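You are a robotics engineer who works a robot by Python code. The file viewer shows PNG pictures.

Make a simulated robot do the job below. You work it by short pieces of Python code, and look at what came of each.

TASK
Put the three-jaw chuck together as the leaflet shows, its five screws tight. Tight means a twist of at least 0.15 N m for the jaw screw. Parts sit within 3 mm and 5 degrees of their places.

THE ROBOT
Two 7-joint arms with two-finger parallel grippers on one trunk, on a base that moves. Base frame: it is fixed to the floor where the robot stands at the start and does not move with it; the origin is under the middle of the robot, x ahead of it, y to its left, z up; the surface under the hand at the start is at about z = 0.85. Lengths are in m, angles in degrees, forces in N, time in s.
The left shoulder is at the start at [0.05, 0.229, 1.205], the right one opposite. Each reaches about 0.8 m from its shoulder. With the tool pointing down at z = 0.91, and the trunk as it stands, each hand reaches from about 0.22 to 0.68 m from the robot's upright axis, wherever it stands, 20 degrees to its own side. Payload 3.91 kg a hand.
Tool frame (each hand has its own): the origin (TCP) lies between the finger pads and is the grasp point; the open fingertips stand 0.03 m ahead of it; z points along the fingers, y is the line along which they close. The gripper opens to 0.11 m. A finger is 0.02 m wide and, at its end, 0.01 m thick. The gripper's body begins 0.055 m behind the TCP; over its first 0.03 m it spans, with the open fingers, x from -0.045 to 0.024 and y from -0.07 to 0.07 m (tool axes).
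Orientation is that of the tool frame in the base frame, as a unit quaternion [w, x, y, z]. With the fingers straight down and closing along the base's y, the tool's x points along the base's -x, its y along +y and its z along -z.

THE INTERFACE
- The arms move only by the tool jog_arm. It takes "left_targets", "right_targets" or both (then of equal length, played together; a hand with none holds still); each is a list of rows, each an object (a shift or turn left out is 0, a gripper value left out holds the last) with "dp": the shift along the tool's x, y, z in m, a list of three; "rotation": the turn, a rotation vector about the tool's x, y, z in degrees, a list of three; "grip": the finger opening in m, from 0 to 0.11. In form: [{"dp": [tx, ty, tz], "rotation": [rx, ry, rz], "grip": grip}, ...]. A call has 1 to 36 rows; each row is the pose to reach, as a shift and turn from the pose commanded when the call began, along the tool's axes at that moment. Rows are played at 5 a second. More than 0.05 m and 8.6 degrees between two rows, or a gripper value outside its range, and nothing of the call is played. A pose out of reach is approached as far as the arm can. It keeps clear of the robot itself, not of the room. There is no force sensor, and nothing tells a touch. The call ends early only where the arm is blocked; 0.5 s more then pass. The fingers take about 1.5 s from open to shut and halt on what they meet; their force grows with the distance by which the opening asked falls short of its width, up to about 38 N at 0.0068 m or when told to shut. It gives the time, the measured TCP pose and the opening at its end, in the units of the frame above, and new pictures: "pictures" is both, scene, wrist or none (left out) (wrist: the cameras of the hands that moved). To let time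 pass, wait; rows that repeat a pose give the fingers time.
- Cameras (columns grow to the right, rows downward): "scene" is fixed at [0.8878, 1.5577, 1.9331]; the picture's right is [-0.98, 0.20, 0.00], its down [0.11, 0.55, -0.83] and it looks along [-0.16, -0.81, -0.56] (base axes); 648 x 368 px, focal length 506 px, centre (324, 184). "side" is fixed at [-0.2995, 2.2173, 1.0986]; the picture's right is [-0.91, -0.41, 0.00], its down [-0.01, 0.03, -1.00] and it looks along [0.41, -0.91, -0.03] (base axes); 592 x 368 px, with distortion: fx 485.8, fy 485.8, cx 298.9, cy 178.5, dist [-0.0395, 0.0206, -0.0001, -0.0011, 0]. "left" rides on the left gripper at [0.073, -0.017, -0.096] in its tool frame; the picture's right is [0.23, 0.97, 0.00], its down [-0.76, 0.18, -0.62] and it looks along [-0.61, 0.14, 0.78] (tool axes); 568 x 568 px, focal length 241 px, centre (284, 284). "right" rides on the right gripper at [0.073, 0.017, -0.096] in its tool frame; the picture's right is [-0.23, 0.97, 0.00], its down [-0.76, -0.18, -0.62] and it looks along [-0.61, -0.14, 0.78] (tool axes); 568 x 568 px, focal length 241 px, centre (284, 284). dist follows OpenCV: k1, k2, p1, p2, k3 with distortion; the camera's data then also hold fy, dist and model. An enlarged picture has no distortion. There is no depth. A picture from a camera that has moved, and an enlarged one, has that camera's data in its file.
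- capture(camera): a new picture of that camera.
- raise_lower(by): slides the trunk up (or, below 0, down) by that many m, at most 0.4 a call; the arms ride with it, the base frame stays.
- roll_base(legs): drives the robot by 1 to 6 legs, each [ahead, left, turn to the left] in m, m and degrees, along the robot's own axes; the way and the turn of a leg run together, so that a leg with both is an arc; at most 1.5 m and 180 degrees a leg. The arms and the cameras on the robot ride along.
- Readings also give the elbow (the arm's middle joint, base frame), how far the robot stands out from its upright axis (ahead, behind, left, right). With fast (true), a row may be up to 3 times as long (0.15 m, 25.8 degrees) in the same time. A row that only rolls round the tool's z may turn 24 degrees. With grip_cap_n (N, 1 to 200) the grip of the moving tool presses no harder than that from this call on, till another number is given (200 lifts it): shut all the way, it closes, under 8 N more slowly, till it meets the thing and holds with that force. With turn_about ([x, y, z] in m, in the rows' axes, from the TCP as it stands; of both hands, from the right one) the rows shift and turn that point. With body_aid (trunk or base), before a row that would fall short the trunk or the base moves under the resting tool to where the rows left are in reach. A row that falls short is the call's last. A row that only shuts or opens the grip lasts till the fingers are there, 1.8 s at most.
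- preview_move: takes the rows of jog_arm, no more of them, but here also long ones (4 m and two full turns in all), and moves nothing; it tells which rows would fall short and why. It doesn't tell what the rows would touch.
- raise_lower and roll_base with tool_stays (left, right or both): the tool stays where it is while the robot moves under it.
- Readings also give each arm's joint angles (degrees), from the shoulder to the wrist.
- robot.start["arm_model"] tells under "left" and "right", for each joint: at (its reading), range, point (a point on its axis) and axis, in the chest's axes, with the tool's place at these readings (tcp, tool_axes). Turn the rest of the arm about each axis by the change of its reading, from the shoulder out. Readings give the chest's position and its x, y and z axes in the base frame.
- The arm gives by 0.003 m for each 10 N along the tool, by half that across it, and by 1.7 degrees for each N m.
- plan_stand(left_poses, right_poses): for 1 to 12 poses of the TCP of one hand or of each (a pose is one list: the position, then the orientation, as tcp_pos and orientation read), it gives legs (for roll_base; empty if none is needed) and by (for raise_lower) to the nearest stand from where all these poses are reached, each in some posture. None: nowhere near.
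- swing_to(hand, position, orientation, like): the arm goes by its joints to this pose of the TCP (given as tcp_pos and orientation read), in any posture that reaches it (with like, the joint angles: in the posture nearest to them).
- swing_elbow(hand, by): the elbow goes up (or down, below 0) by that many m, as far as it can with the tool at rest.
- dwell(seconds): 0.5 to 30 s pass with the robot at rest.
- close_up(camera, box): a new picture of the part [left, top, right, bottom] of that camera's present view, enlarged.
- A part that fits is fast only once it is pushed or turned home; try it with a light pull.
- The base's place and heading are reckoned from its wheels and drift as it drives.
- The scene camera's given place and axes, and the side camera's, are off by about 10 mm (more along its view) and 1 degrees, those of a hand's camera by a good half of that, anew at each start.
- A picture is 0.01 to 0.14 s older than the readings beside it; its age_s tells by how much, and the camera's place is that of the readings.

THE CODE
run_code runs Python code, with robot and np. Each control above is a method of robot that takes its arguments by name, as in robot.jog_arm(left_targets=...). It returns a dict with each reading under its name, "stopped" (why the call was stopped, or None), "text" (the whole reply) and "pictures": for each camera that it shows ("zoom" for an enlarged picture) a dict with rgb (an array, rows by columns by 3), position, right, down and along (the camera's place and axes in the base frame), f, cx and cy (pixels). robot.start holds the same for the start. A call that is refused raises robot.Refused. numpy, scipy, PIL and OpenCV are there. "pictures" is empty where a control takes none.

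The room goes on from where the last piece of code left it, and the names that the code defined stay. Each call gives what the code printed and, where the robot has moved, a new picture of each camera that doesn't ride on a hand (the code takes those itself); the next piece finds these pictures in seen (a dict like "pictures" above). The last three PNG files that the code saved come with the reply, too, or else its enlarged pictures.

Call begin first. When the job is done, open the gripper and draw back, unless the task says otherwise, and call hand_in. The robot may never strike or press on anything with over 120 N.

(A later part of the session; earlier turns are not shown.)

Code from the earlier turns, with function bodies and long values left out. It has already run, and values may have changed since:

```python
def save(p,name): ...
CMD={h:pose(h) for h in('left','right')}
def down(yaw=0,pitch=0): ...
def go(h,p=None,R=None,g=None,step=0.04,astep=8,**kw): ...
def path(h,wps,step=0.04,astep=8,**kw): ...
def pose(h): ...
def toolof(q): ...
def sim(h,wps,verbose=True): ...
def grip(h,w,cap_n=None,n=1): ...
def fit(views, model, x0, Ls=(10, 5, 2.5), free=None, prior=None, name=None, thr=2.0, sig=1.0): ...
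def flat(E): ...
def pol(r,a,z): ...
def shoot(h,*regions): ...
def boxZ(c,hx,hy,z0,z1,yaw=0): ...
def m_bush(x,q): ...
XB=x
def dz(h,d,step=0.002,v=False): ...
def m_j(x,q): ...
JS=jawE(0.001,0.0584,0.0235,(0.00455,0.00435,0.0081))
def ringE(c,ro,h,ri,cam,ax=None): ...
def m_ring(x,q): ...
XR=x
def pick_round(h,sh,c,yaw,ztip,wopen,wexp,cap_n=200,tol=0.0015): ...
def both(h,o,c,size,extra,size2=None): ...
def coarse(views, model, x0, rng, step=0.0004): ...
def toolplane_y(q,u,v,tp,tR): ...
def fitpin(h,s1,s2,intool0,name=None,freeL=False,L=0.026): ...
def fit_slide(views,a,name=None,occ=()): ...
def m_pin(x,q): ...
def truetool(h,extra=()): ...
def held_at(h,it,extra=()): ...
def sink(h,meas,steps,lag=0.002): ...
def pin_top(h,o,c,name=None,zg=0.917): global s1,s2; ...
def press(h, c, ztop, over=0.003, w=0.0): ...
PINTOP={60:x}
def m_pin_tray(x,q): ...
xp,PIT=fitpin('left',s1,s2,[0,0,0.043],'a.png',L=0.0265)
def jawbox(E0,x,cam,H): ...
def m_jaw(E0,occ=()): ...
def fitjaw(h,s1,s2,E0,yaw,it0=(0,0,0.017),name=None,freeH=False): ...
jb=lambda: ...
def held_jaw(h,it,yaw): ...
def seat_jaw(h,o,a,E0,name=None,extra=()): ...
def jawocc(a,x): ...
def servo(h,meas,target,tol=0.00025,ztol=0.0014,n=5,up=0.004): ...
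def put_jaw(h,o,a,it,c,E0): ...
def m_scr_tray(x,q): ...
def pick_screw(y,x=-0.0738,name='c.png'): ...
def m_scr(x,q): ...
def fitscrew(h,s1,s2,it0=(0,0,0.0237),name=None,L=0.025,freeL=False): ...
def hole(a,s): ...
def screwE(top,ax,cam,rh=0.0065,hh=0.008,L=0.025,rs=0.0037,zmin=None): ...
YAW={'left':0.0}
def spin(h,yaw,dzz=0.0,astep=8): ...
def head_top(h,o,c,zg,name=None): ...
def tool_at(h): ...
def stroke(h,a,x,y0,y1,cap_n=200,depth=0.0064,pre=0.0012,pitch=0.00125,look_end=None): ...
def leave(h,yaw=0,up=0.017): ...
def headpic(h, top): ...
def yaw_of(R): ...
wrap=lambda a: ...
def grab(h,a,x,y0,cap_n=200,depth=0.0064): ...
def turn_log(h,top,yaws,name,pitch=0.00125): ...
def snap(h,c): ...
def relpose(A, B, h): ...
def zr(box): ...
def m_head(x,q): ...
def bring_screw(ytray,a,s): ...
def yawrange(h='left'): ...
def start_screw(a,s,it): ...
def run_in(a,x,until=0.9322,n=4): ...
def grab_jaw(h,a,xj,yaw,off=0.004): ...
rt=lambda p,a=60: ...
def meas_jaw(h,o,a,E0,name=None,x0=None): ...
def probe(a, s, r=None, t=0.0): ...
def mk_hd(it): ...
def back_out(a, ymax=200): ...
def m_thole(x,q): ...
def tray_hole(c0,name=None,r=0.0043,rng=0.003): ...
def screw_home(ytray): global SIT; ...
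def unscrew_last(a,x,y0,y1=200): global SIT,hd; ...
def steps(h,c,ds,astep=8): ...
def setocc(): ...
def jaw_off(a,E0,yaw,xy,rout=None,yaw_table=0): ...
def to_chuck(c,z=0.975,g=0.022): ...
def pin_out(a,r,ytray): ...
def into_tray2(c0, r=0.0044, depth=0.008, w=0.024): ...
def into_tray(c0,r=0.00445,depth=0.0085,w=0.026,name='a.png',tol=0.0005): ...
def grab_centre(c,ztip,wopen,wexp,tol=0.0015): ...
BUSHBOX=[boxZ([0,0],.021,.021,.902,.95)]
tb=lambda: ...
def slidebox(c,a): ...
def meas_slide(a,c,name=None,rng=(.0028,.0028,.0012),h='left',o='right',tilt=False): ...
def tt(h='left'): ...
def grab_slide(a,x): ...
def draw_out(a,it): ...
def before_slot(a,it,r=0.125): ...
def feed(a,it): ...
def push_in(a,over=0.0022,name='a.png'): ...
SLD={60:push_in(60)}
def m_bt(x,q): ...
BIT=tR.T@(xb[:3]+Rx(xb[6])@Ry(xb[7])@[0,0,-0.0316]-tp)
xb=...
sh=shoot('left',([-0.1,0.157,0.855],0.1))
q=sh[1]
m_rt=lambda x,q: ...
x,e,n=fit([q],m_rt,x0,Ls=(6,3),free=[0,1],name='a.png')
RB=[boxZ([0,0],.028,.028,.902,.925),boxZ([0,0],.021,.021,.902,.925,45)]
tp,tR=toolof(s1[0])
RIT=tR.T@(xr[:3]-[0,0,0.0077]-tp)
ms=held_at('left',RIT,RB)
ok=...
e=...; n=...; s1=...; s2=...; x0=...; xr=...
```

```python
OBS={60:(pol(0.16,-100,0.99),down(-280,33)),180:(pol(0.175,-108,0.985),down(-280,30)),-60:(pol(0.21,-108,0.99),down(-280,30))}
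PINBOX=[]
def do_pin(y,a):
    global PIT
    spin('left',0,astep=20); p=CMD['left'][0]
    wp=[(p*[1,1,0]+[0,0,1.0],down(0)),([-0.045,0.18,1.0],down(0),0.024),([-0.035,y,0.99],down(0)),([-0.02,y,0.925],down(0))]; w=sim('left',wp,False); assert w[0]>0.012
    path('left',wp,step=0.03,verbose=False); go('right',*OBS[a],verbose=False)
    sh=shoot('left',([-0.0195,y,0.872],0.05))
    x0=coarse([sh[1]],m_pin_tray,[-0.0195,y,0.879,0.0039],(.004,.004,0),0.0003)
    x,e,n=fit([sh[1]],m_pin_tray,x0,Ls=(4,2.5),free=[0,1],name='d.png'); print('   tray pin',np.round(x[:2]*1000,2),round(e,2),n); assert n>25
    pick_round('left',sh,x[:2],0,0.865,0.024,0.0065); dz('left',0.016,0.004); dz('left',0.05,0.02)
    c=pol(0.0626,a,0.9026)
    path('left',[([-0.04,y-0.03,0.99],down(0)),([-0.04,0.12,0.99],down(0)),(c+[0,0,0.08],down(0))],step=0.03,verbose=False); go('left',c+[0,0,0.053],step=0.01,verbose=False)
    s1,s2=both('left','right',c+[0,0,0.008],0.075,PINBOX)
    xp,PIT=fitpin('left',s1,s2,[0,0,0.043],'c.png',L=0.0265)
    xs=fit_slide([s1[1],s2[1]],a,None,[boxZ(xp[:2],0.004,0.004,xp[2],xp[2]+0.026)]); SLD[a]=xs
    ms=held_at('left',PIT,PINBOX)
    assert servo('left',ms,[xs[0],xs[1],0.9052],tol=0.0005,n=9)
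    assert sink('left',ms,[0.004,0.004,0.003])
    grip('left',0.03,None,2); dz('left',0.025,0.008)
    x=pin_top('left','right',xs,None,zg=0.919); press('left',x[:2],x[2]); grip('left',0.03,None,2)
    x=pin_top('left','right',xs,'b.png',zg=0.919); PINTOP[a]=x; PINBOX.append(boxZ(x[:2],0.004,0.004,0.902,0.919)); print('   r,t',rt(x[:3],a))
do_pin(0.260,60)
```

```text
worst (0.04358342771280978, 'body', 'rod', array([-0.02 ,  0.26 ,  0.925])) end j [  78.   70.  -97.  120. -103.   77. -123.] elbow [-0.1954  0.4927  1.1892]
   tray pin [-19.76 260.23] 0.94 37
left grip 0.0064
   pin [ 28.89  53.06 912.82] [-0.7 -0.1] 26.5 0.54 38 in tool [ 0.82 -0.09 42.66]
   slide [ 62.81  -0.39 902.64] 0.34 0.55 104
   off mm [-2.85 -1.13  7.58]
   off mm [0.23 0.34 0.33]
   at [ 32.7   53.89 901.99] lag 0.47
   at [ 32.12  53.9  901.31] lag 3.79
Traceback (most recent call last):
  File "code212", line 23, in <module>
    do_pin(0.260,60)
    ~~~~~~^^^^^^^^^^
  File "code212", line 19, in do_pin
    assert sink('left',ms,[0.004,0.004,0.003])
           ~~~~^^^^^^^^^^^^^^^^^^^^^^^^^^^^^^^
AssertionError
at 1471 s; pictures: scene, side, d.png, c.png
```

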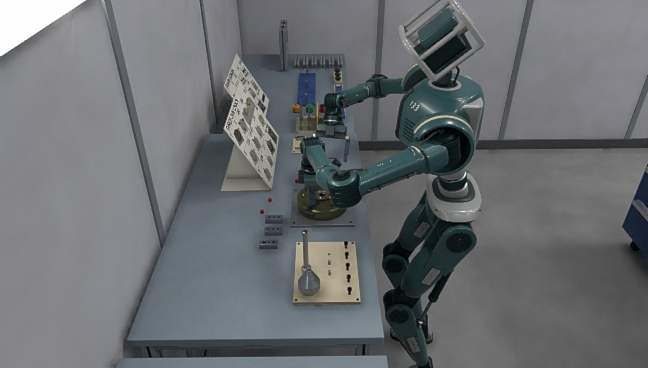

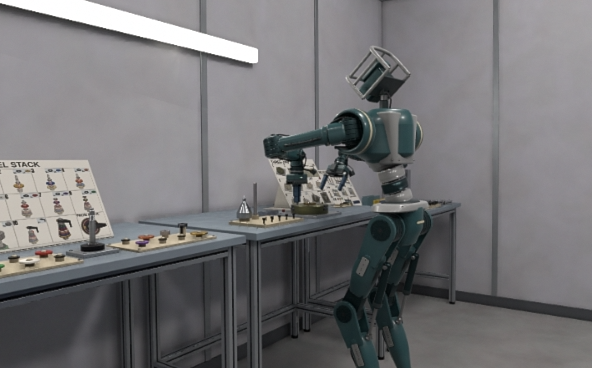

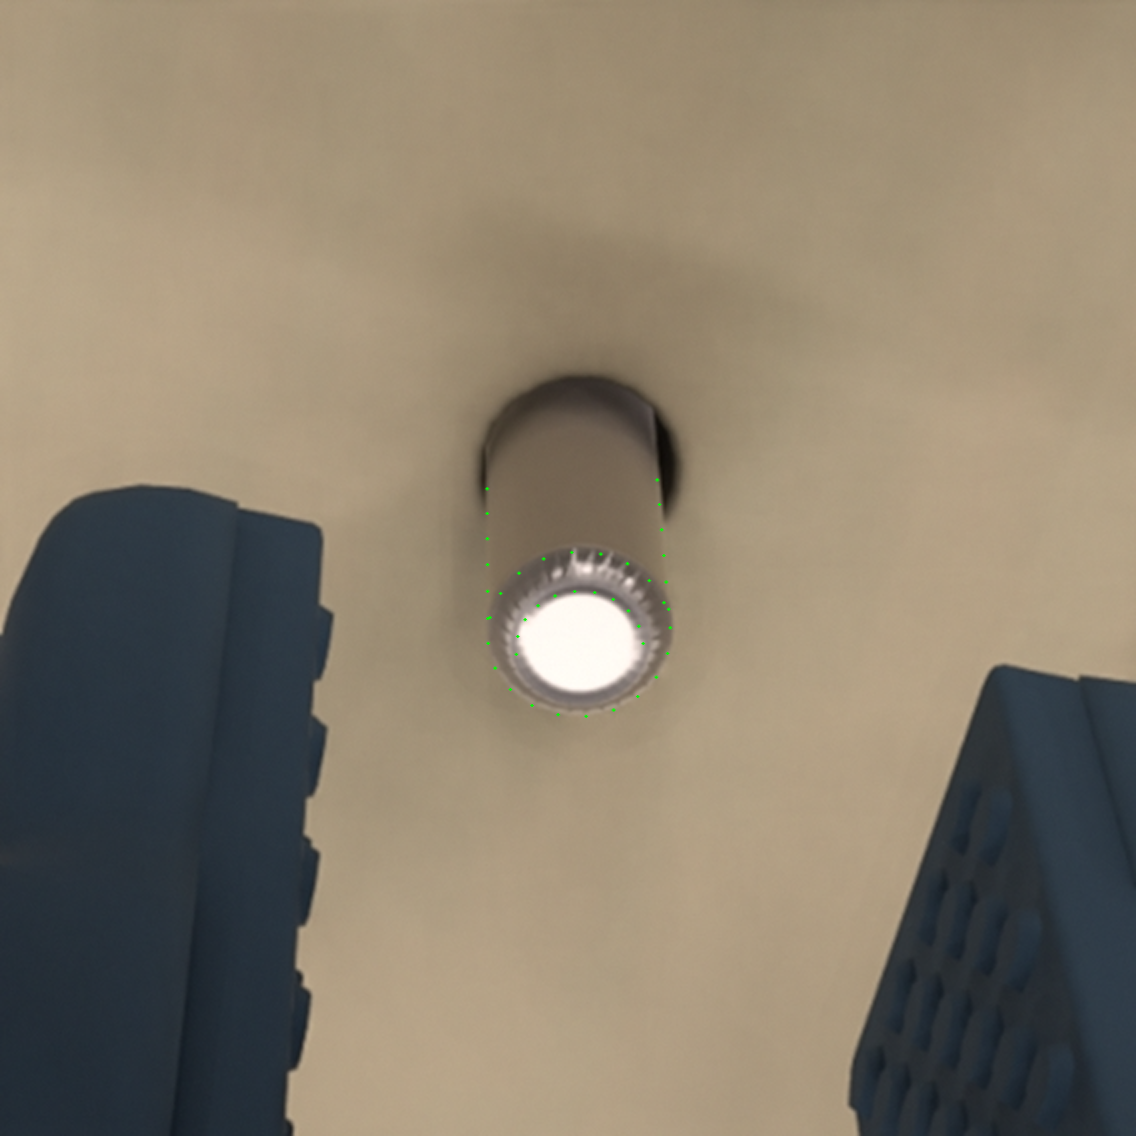

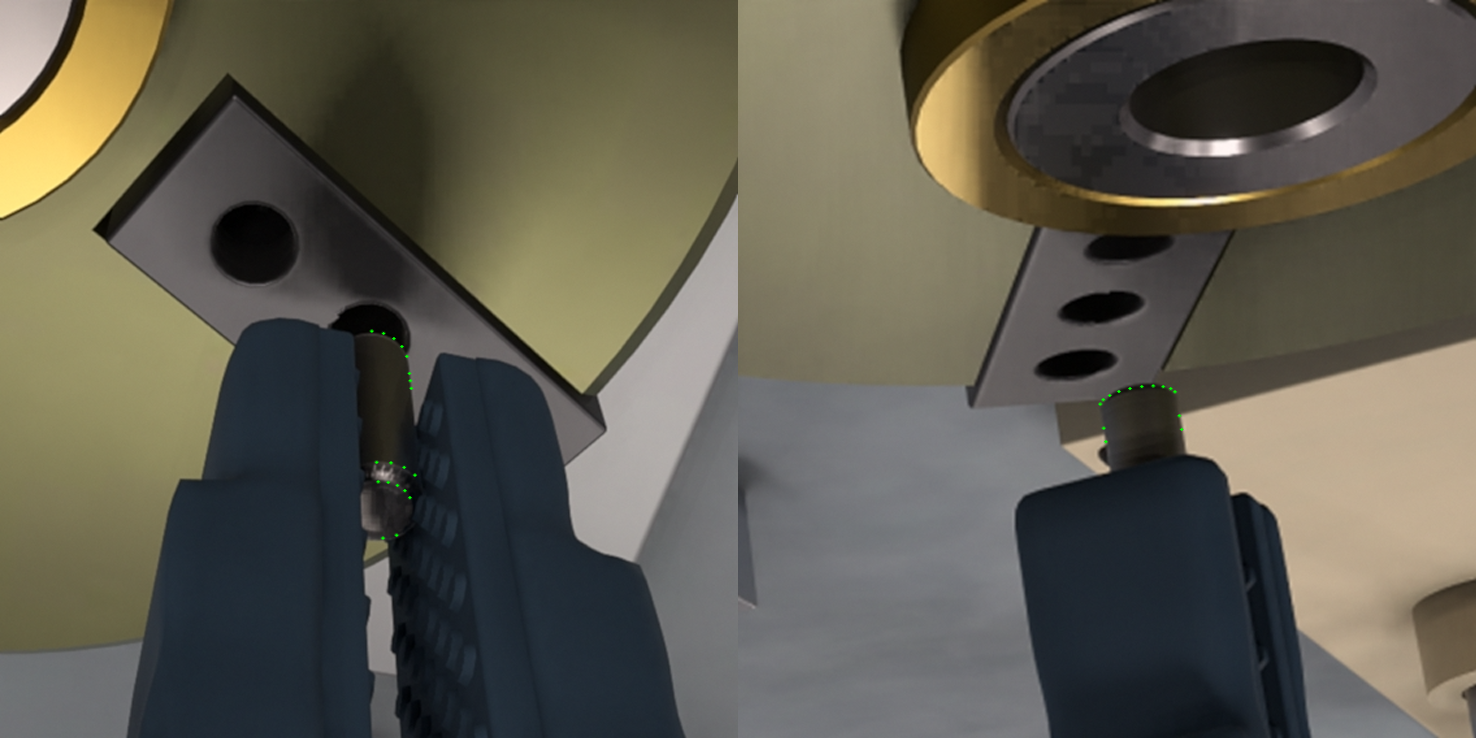

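```python
assert abs(PINTOP[60][2]-0.919)<0.0006 and len(PINBOX)==1
do_pin(0.305,-60); assert abs(PINTOP[-60][2]-0.919)<0.0006
do_pin(0.350,180)
```

```text
Traceback (most recent call last):
  File "code213", line 1, in <module>
    assert abs(PINTOP[60][2]-0.919)<0.0006 and len(PINBOX)==1
           ^^^^^^^^^^^^^^^^^^^^^^^^^^^^^^^^^^^^^^^^^^^^^^^^^^
AssertionError
at 1471 s; pictures: none, as the robot has not moved
```

```python
def insert(h,ms,xy,ztop,steps,tol=0.0005,tries=4,lag=0.002,hover=0.0024):
    for k in range(tries):
        if not servo(h,ms,[xy[0],xy[1],ztop+hover],tol=tol,n=9,up=0.003): continue
        if sink(h,ms,steps,lag=lag): return True
        p=ms(); off=CMD[h][0]-(pose(h)[0]); go(h,CMD[h][0]*[1,1,0]+[0,0,pose(h)[0][2]+(ztop+hover+0.001-p[2])],None,step=0.002,verbose=False,chk=False); print('   caught; lifted')
    return False
def finish_pin(a,xs):
    ms=held_at('left',PIT,PINBOX)
    assert insert('left',ms,xs,0.9026,[0.003,0.0025,0.0025,0.0025],lag=0.0018)
    grip('left',0.03,None,2); dz('left',0.025,0.008)
    x=pin_top('left','right',xs,None,zg=0.919); press('left',x[:2],x[2]); grip('left',0.03,None,2)
    x=pin_top('left','right',xs,'b.png',zg=0.919); PINTOP[a]=x; PINBOX.append(boxZ(x[:2],0.004,0.004,0.902,0.919)); print('   r,t',rt(x[:3],a))
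dz('left',0.013,0.003); c=pol(0.0626,60,0.9026)
s1,s2=both('left','right',c+[0,0,0.008],0.075,PINBOX)
xp,PIT=fitpin('left',s1,s2,PIT,'c.png',L=0.0265)
xs=fit_slide([s1[1],s2[1]],60,None,[boxZ(xp[:2],0.004,0.004,xp[2],xp[2]+0.026)]); finish_pin(60,xs)
```

```text
pin [ 35.46  55.1  906.73] [-0.1 -0.3] 26.5 0.19 30 in tool [-1.08  0.66 45.76]
   slide [ 63.55  -0.45 902.71] -0.08 0.6 93
   off mm [3.3  0.29 1.71]
   off mm [-0.44  0.3  -0.54]
   off mm [-0.41 -0.69  0.45]
   off mm [0.21 0.16 0.04]
   at [ 32.28  54.9  902.64] lag 0.61
   at [ 32.54  54.01 899.45] lag -0.09
   at [ 31.92  53.81 899.23] lag 2.19
   caught; lifted
   off mm [0.25 0.19 0.38]
   at [ 32.15  55.17 902.88] lag 0.51
   at [ 32.2   55.16 900.24] lag 0.36
   at [ 32.18  55.21 899.17] lag 1.79
   at [ 33.09  55.05 898.45] lag 3.57
   caught; lifted
   off mm [-0.81  0.08  0.14]
   off mm [0.38 0.17 0.28]
   at [ 31.94  54.86 902.05] lag -0.23
   at [ 31.85  55.02 899.54] lag -0.25
   at [ 33.08  55.62 897.54] lag 0.25
   at [ 32.83  55.74 894.91] lag 0.12
left grip 0.0303
   pin top [ 31.42  54.44 919.32] [0.  1.5] 0.61 105
left grip 0.0
   pressed, tips at [np.float64(919.03), np.float64(918.99)]
left grip 0.0301
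   pin top [ 31.12  54.38 919.28] [ 0.2 -0.5] 0.53 102
   r,t [ 62.65   0.24 919.28]
at 1494 s; pictures: scene, side, c.png, b.png
```

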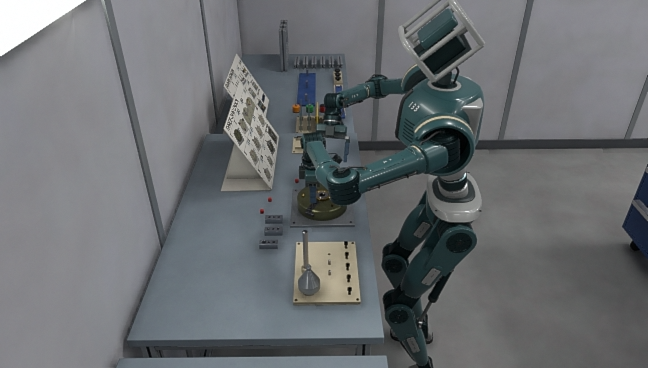

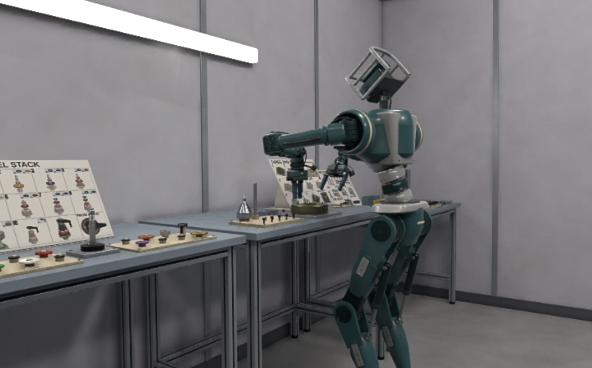

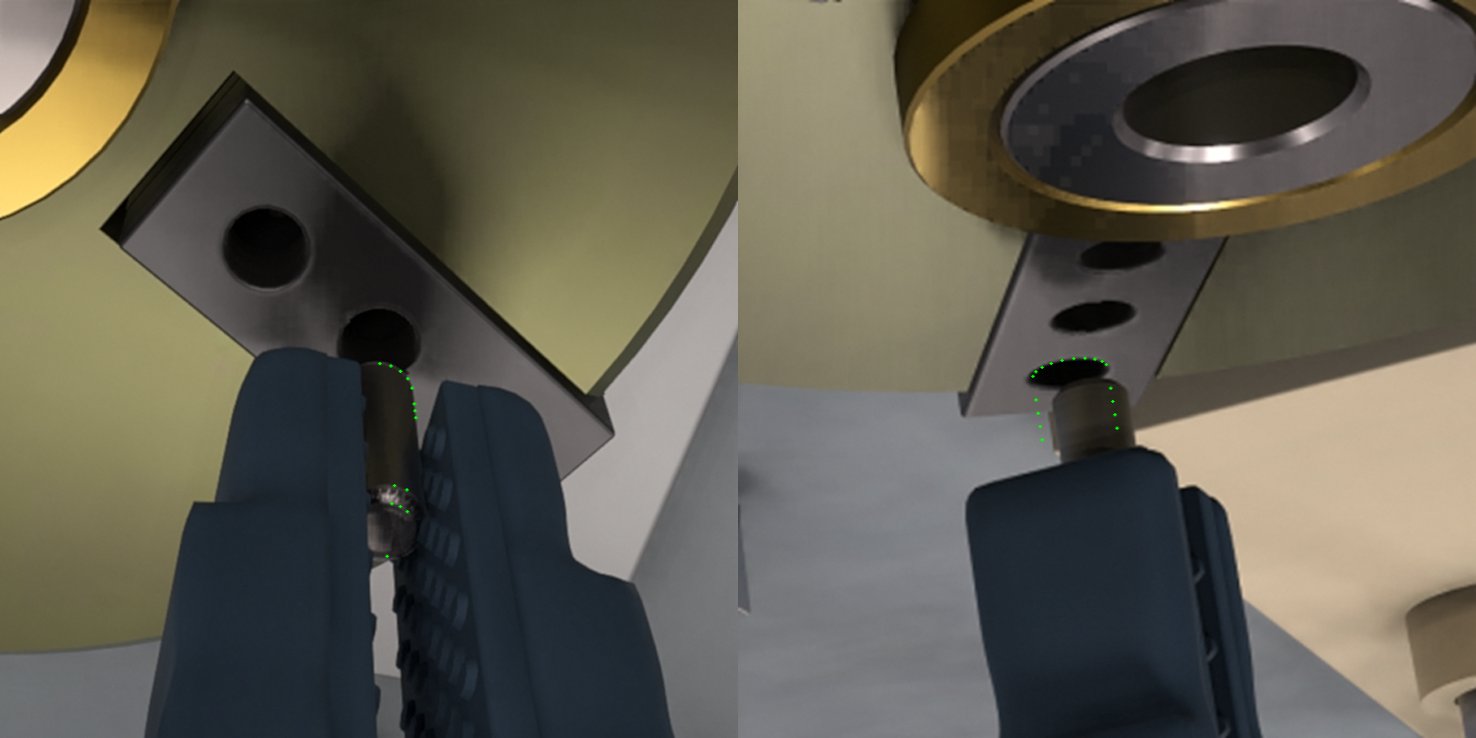

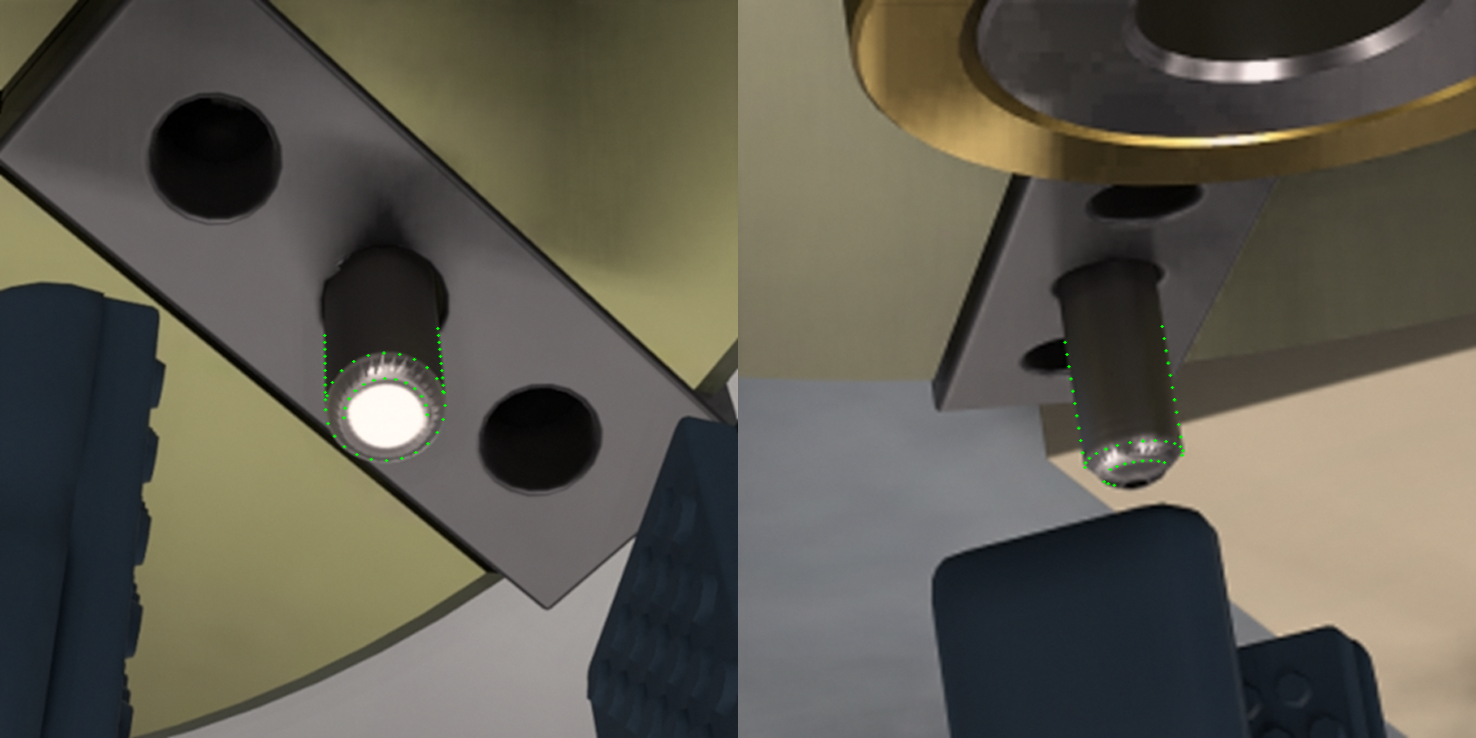

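```python
def fetch_pin(y,a):
    global PIT
    spin('left',0,astep=20); p=CMD['left'][0]
    wp=[(p*[1,1,0]+[0,0,1.0],down(0)),([-0.045,0.18,1.0],down(0),0.024),([-0.035,y,0.99],down(0)),([-0.02,y,0.925],down(0))]; w=sim('left',wp,False); assert w[0]>0.012
    path('left',wp,step=0.03,verbose=False); go('right',*OBS[a],verbose=False)
    sh=shoot('left',([-0.0195,y,0.872],0.05))
    x0=coarse([sh[1]],m_pin_tray,[-0.0195,y,0.879,0.0039],(.004,.004,0),0.0003)
    x,e,n=fit([sh[1]],m_pin_tray,x0,Ls=(4,2.5),free=[0,1],name='d.png'); print('   tray pin',np.round(x[:2]*1000,2),round(e,2),n); assert n>25
    pick_round('left',sh,x[:2],0,0.865,0.024,0.0065); dz('left',0.016,0.004); dz('left',0.05,0.02)
    c=pol(0.0626,a,0.9026)
    path('left',[([-0.04,y-0.03,0.99],down(0)),([-0.04,0.12,0.99],down(0)),(c+[0,0,0.08],down(0))],step=0.03,verbose=False); go('left',c+[0,0,0.054],step=0.01,verbose=False)
    s1,s2=both('left','right',c+[0,0,0.008],0.075,PINBOX)
    xp,PIT=fitpin('left',s1,s2,[0,0,0.043],'c.png',L=0.0265); assert abs(PIT[1])<0.0004 and abs(PIT[2]-0.0428)<0.002
    xs=fit_slide([s1[1],s2[1]],a,None,[boxZ(xp[:2],0.004,0.004,xp[2],xp[2]+0.026)]); SLD[a]=xs; return xs
finish_pin(-60,fetch_pin(0.305,-60))
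```

```text
worst (0.018555789014938505, 'body', 'rod', array([-0.02 ,  0.305,  0.925])) end j [  75.   76.  -94.  118. -102.   75. -132.] elbow [-0.2266  0.5085  1.1943]
   tray pin [-20.61 304.77] 1.05 39
left grip 0.0062
   pin [ 31.05 -54.5  912.77] [-0.5 -0.5] 26.5 0.32 31 in tool [-0.87 -0.06 43.25]
   slide [ 62.74   0.45 902.66] -0.09 0.41 136
   off mm [-0.71 -0.39  7.76]
   off mm [ 0.29  0.31 -0.34]
   at [ 32.11 -53.73 902.21] lag 0.55
   at [ 32.14 -54.45 901.37] lag 2.22
   caught; lifted
   off mm [ 0.18 -0.3   0.16]
   at [ 32.14 -53.66 902.23] lag 0.06
   at [ 31.81 -53.64 900.28] lag 0.61
   at [ 31.81 -53.65 897.09] lag -0.09
   at [ 31.8  -53.69 894.78] lag 0.1
left grip 0.0303
   pin top [ 31.78 -53.55 918.92] [-1.5  1.7] 0.61 104
left grip 0.0001
   pressed, tips at [np.float64(919.0), np.float64(918.96)]
left grip 0.03
   pin top [ 31.55 -53.89 918.97] [-0.2 -0.1] 0.51 96
   r,t [ 62.44   0.38 918.97]
at 1522 s; pictures: scene, side, d.png, c.png, b.png
```

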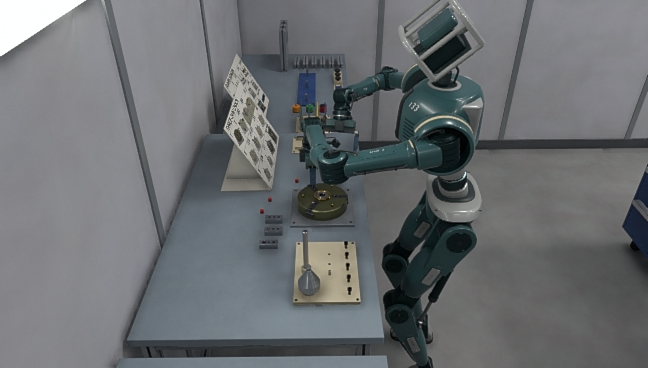

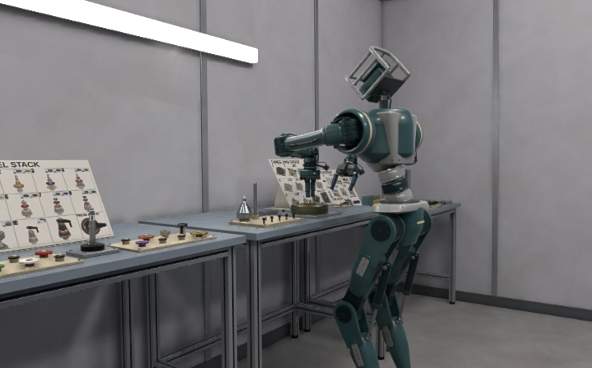

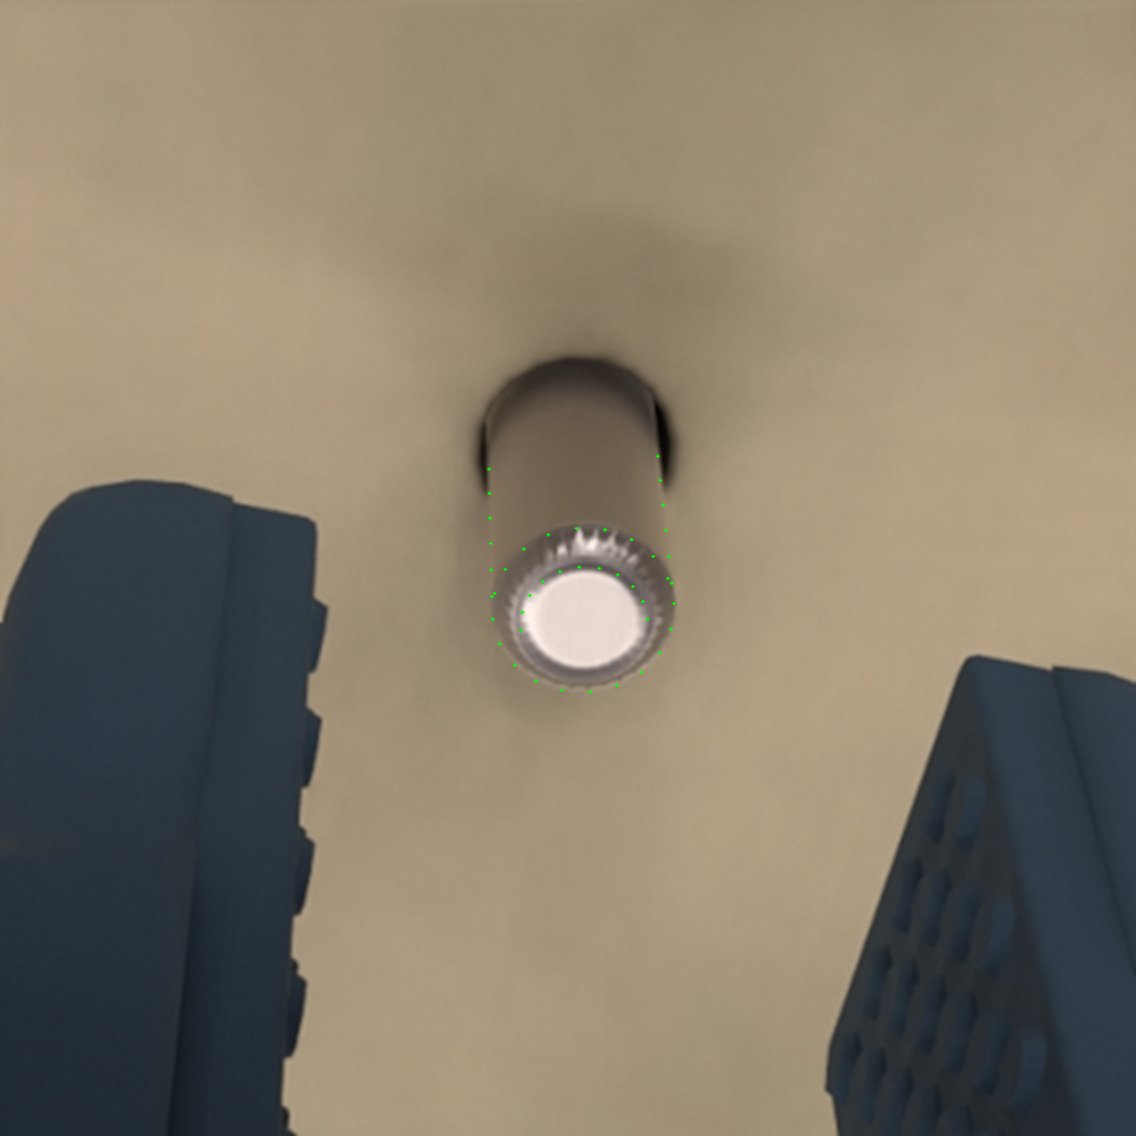

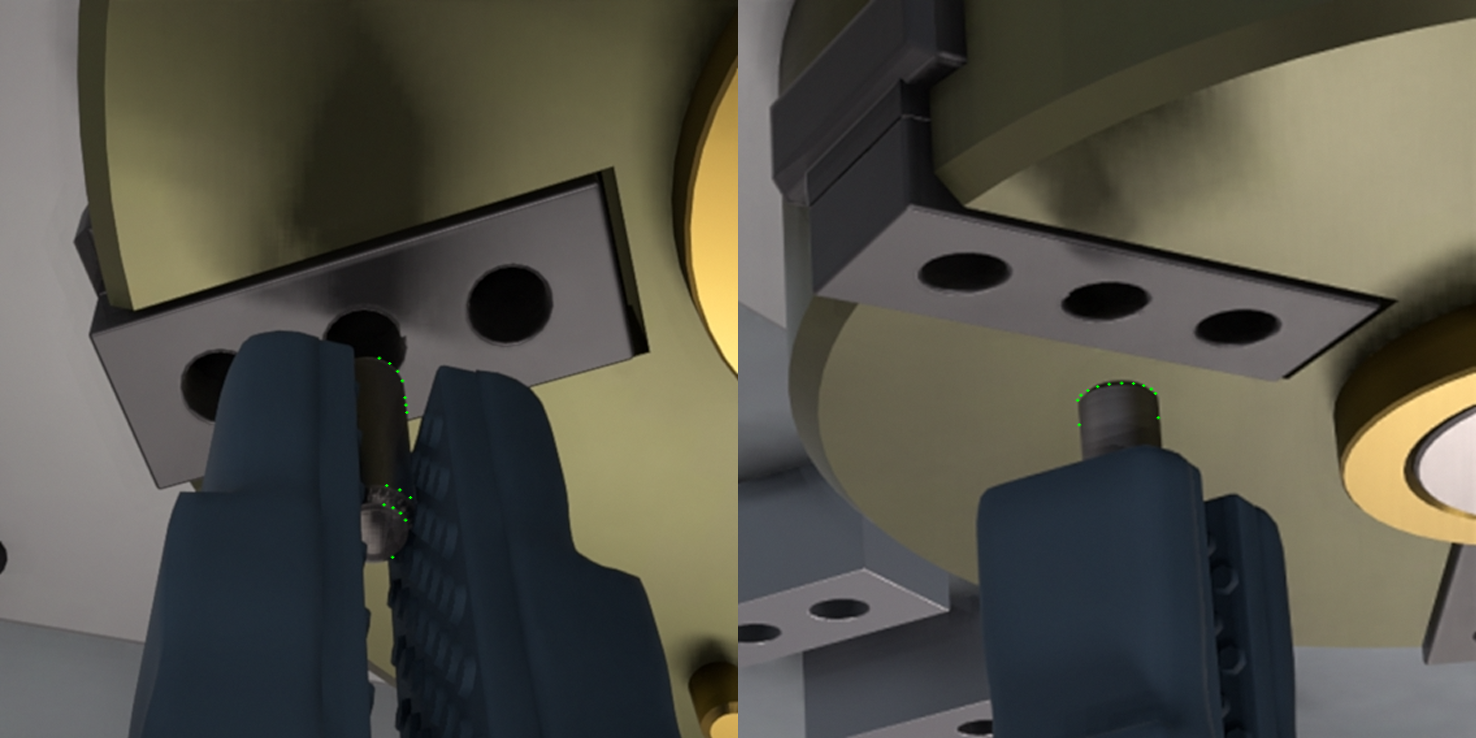

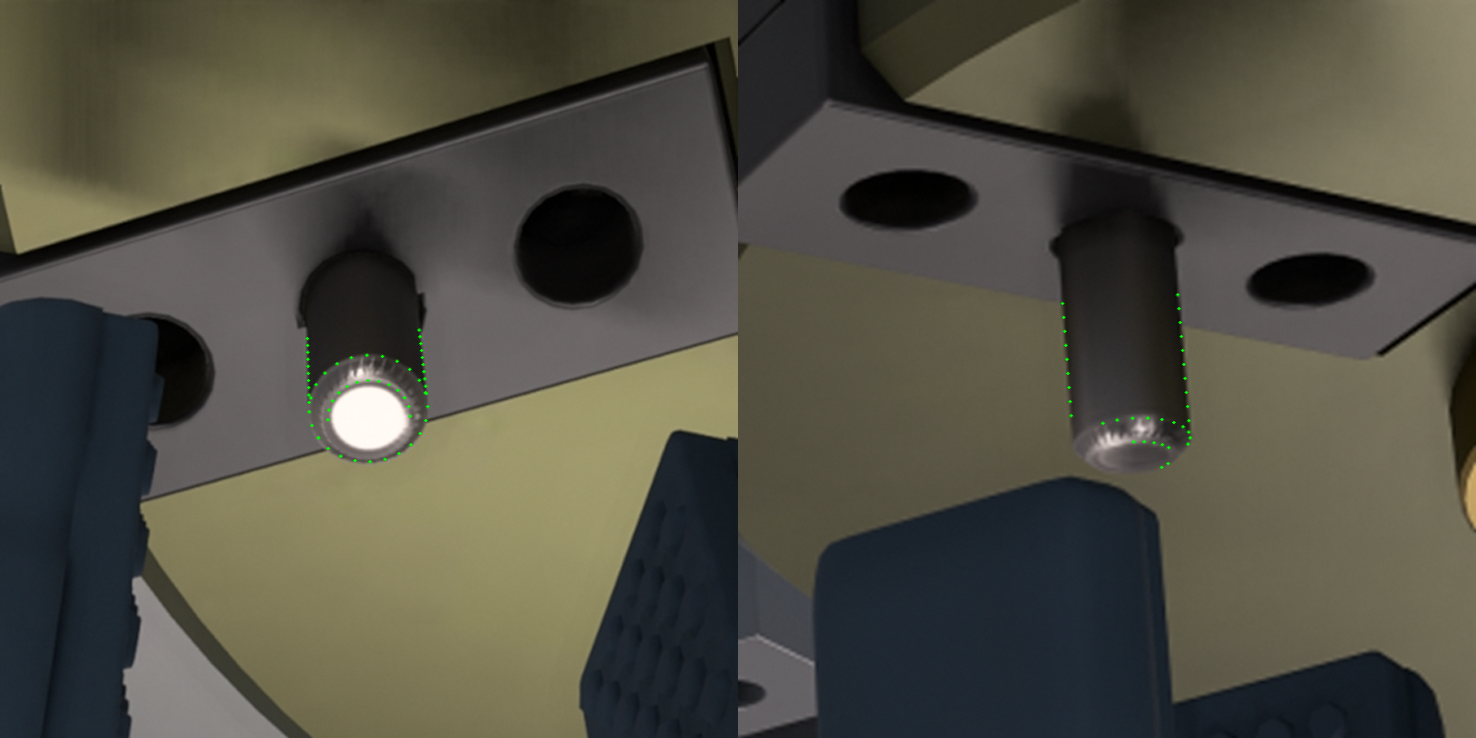

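```python
finish_pin(180,fetch_pin(0.350,180))
```

```text
worst (0.019836590530462307, 'body', 'rod', array([-0.02 ,  0.35 ,  0.925])) end j [  75.   82.  -94.  115. -100.   74. -141.] elbow [-0.2543  0.5171  1.2021]
   tray pin [-19.37 350.57] 1.12 38
left grip 0.0064
   pin [-63.16   0.26 913.52] [0.6 1.1] 26.5 0.33 36 in tool [ 0.51  0.02 42.35]
   slide [ 62.57  -0.13 902.46] 0.27 0.67 112
   off mm [-0.59  0.12  8.52]
   off mm [0.19 0.26 0.93]
   at [-62.48  -0.43 902.46] lag -0.48
   at [-62.44  -0.15 900.47] lag 0.03
   at [-62.41  -0.26 898.19] lag 0.25
   at [-62.51  -0.27 895.6 ] lag 0.16
left grip 0.0307
   pin top [-62.4   -0.17 918.84] [-0.5  0.1] 0.4 100
left grip 0.0
   pressed, tips at [np.float64(918.97), np.float64(918.95)]
left grip 0.0297
   pin top [-62.08  -0.22 919.05] [-0.7  2. ] 0.68 95
   r,t [ 62.08   0.22 919.05]
at 1549 s; pictures: scene, side, d.png, c.png, b.png
```

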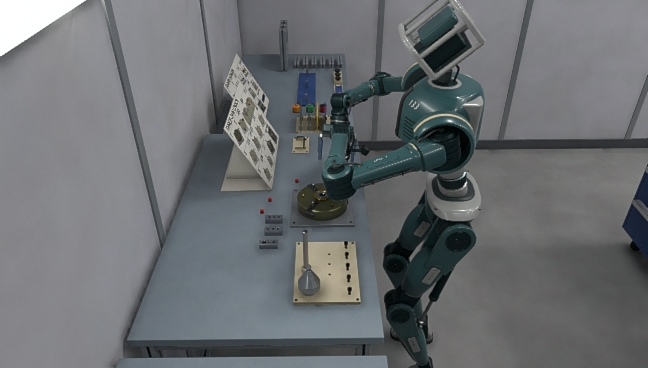

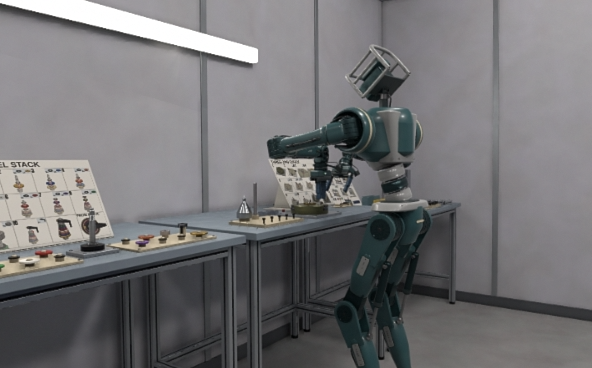

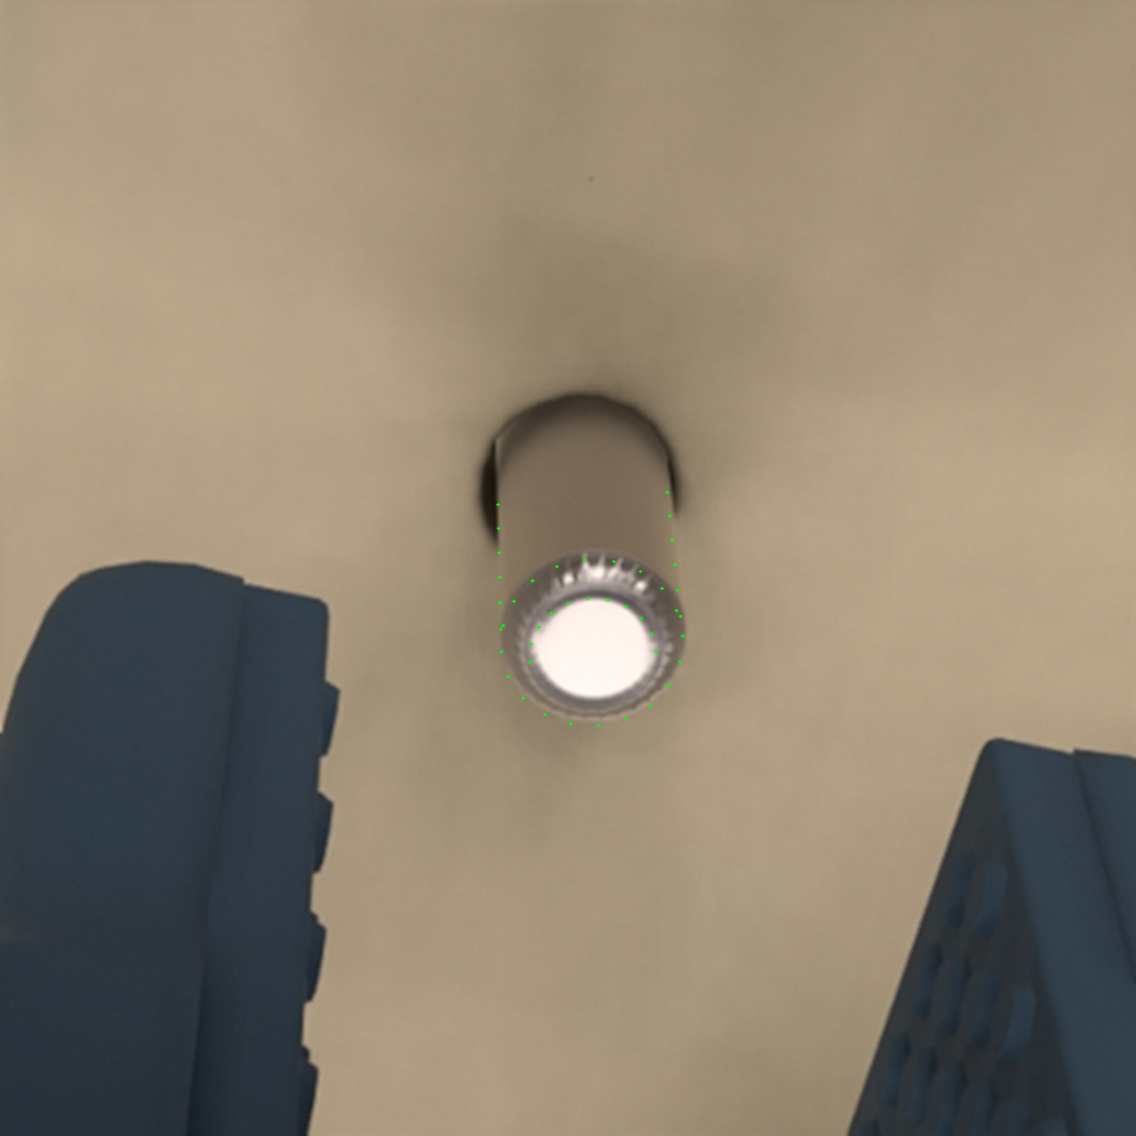

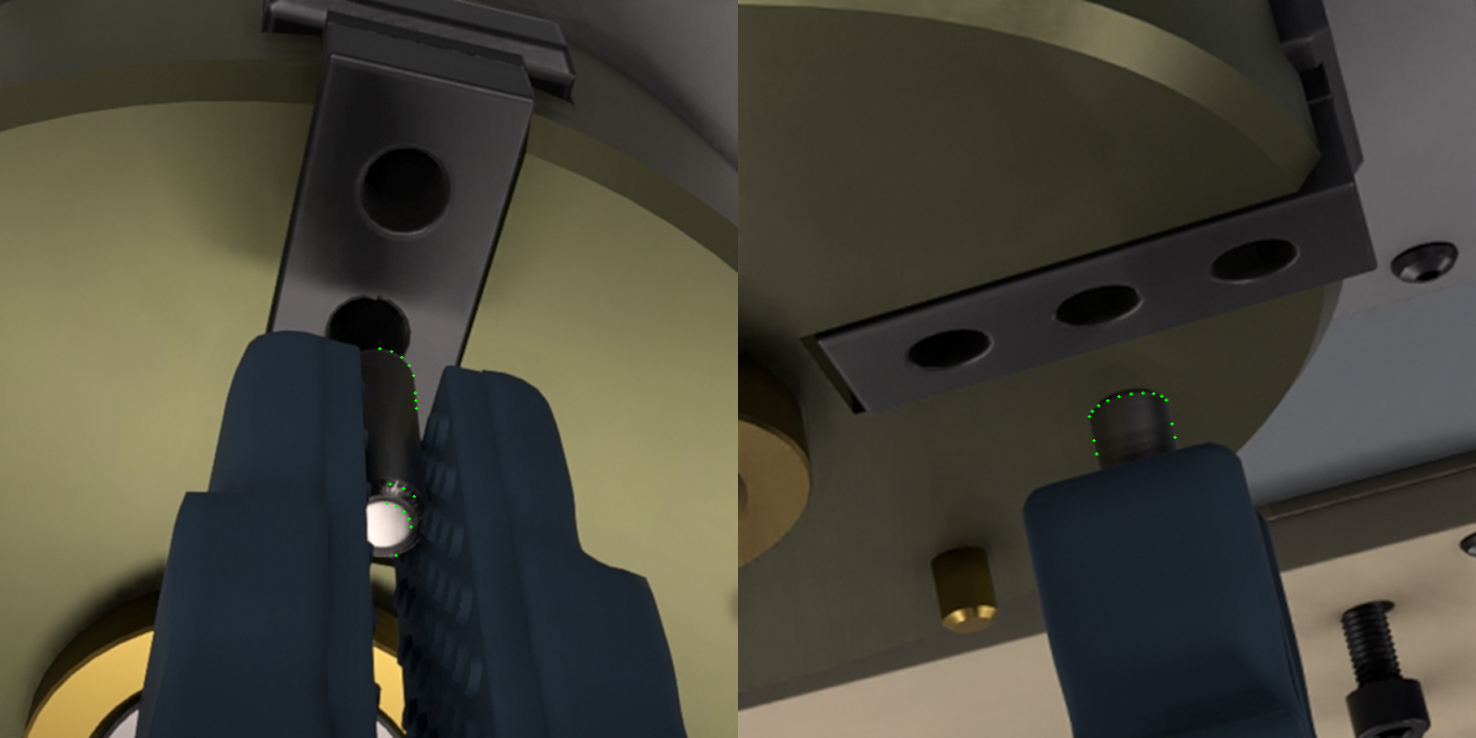

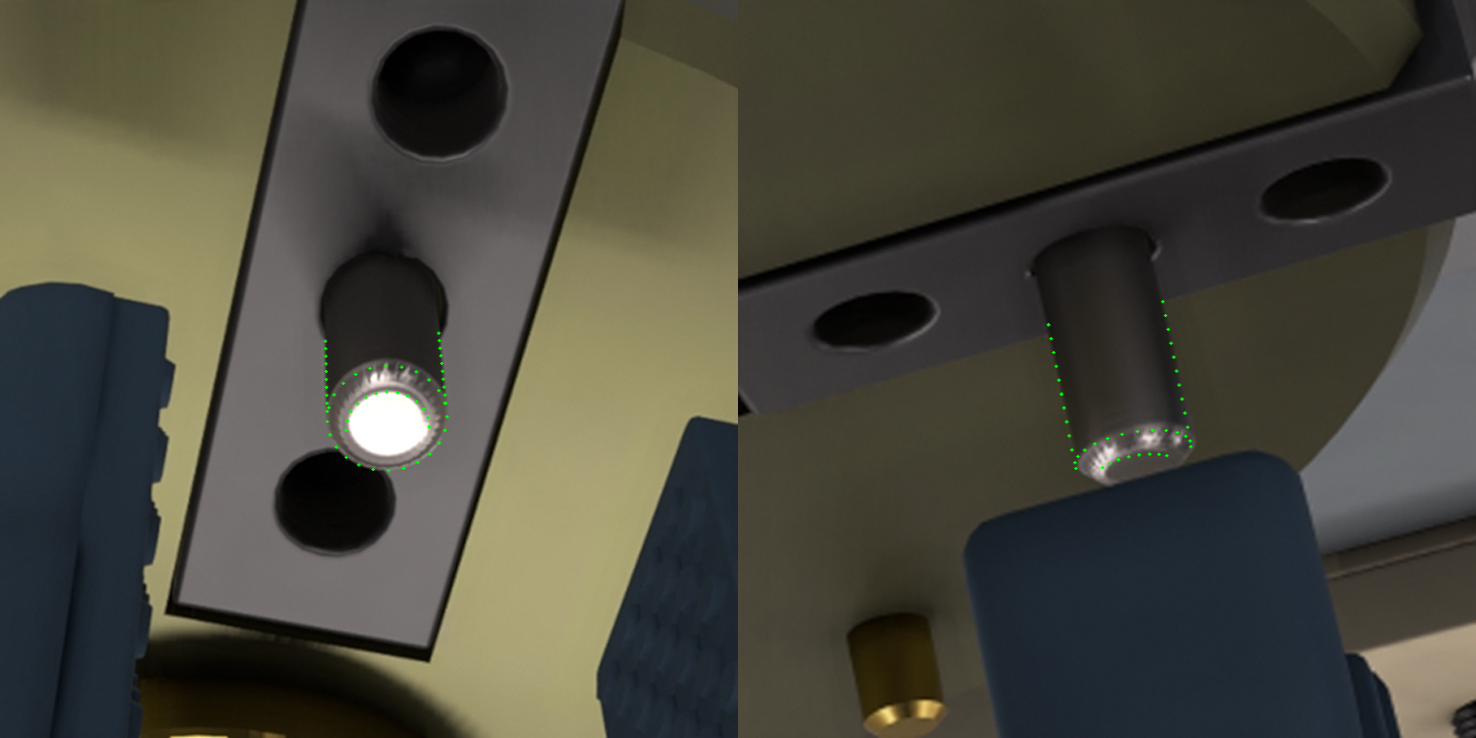

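```python
print(pose('left'),CMD['left'],YAW)
wp=[([-0.062,0,1.0],down(0),0.045),([0.10,0.15,1.0],down(0)),([0.174,0.206,0.98],down(0)),([0.174,0.206,0.935],down(0))]
w=sim('left',wp); assert w[0]>0.015
path('left',wp,step=0.03,verbose=False)
sh=shoot('left',([0.174,0.206,0.869],0.10))
x0=coarse([sh[1]],flat(JS),[0.174,0.206,0.869,0],(.005,.005,0))
x,e,n=fit([sh[1]],flat(JS),x0,Ls=(8,4),free=[0,1,3],name='a.png'); print(np.round(x[:3]*1000,2),x[3],e,n)
save(sh[0],'b.png')
```

```text
(array([-0.0635,  0.0015,  0.961 ]), array([[-1.    ,  0.0002, -0.0022],
       [ 0.0002,  1.    ,  0.0018],
       [ 0.0022,  0.0018, -1.    ]])) (array([-0.0635, -0.0001,  0.9616]), array([[-1.,  0.,  0.],
       [ 0.,  1.,  0.],
       [ 0.,  0., -1.]])) {'left': 0}
worst (0.0894974655393376, 'fore', 'rod', array([0.174, 0.206, 0.935])) end j [  78.   37.  -88.   70.  -97.   82. -143.] elbow [-0.0735  0.3704  1.1711]
[172.95 205.92 869.  ] -0.3752836551666275 0.9171790305575604 78
at 1552 s; pictures: scene, side, a.png, b.png
```

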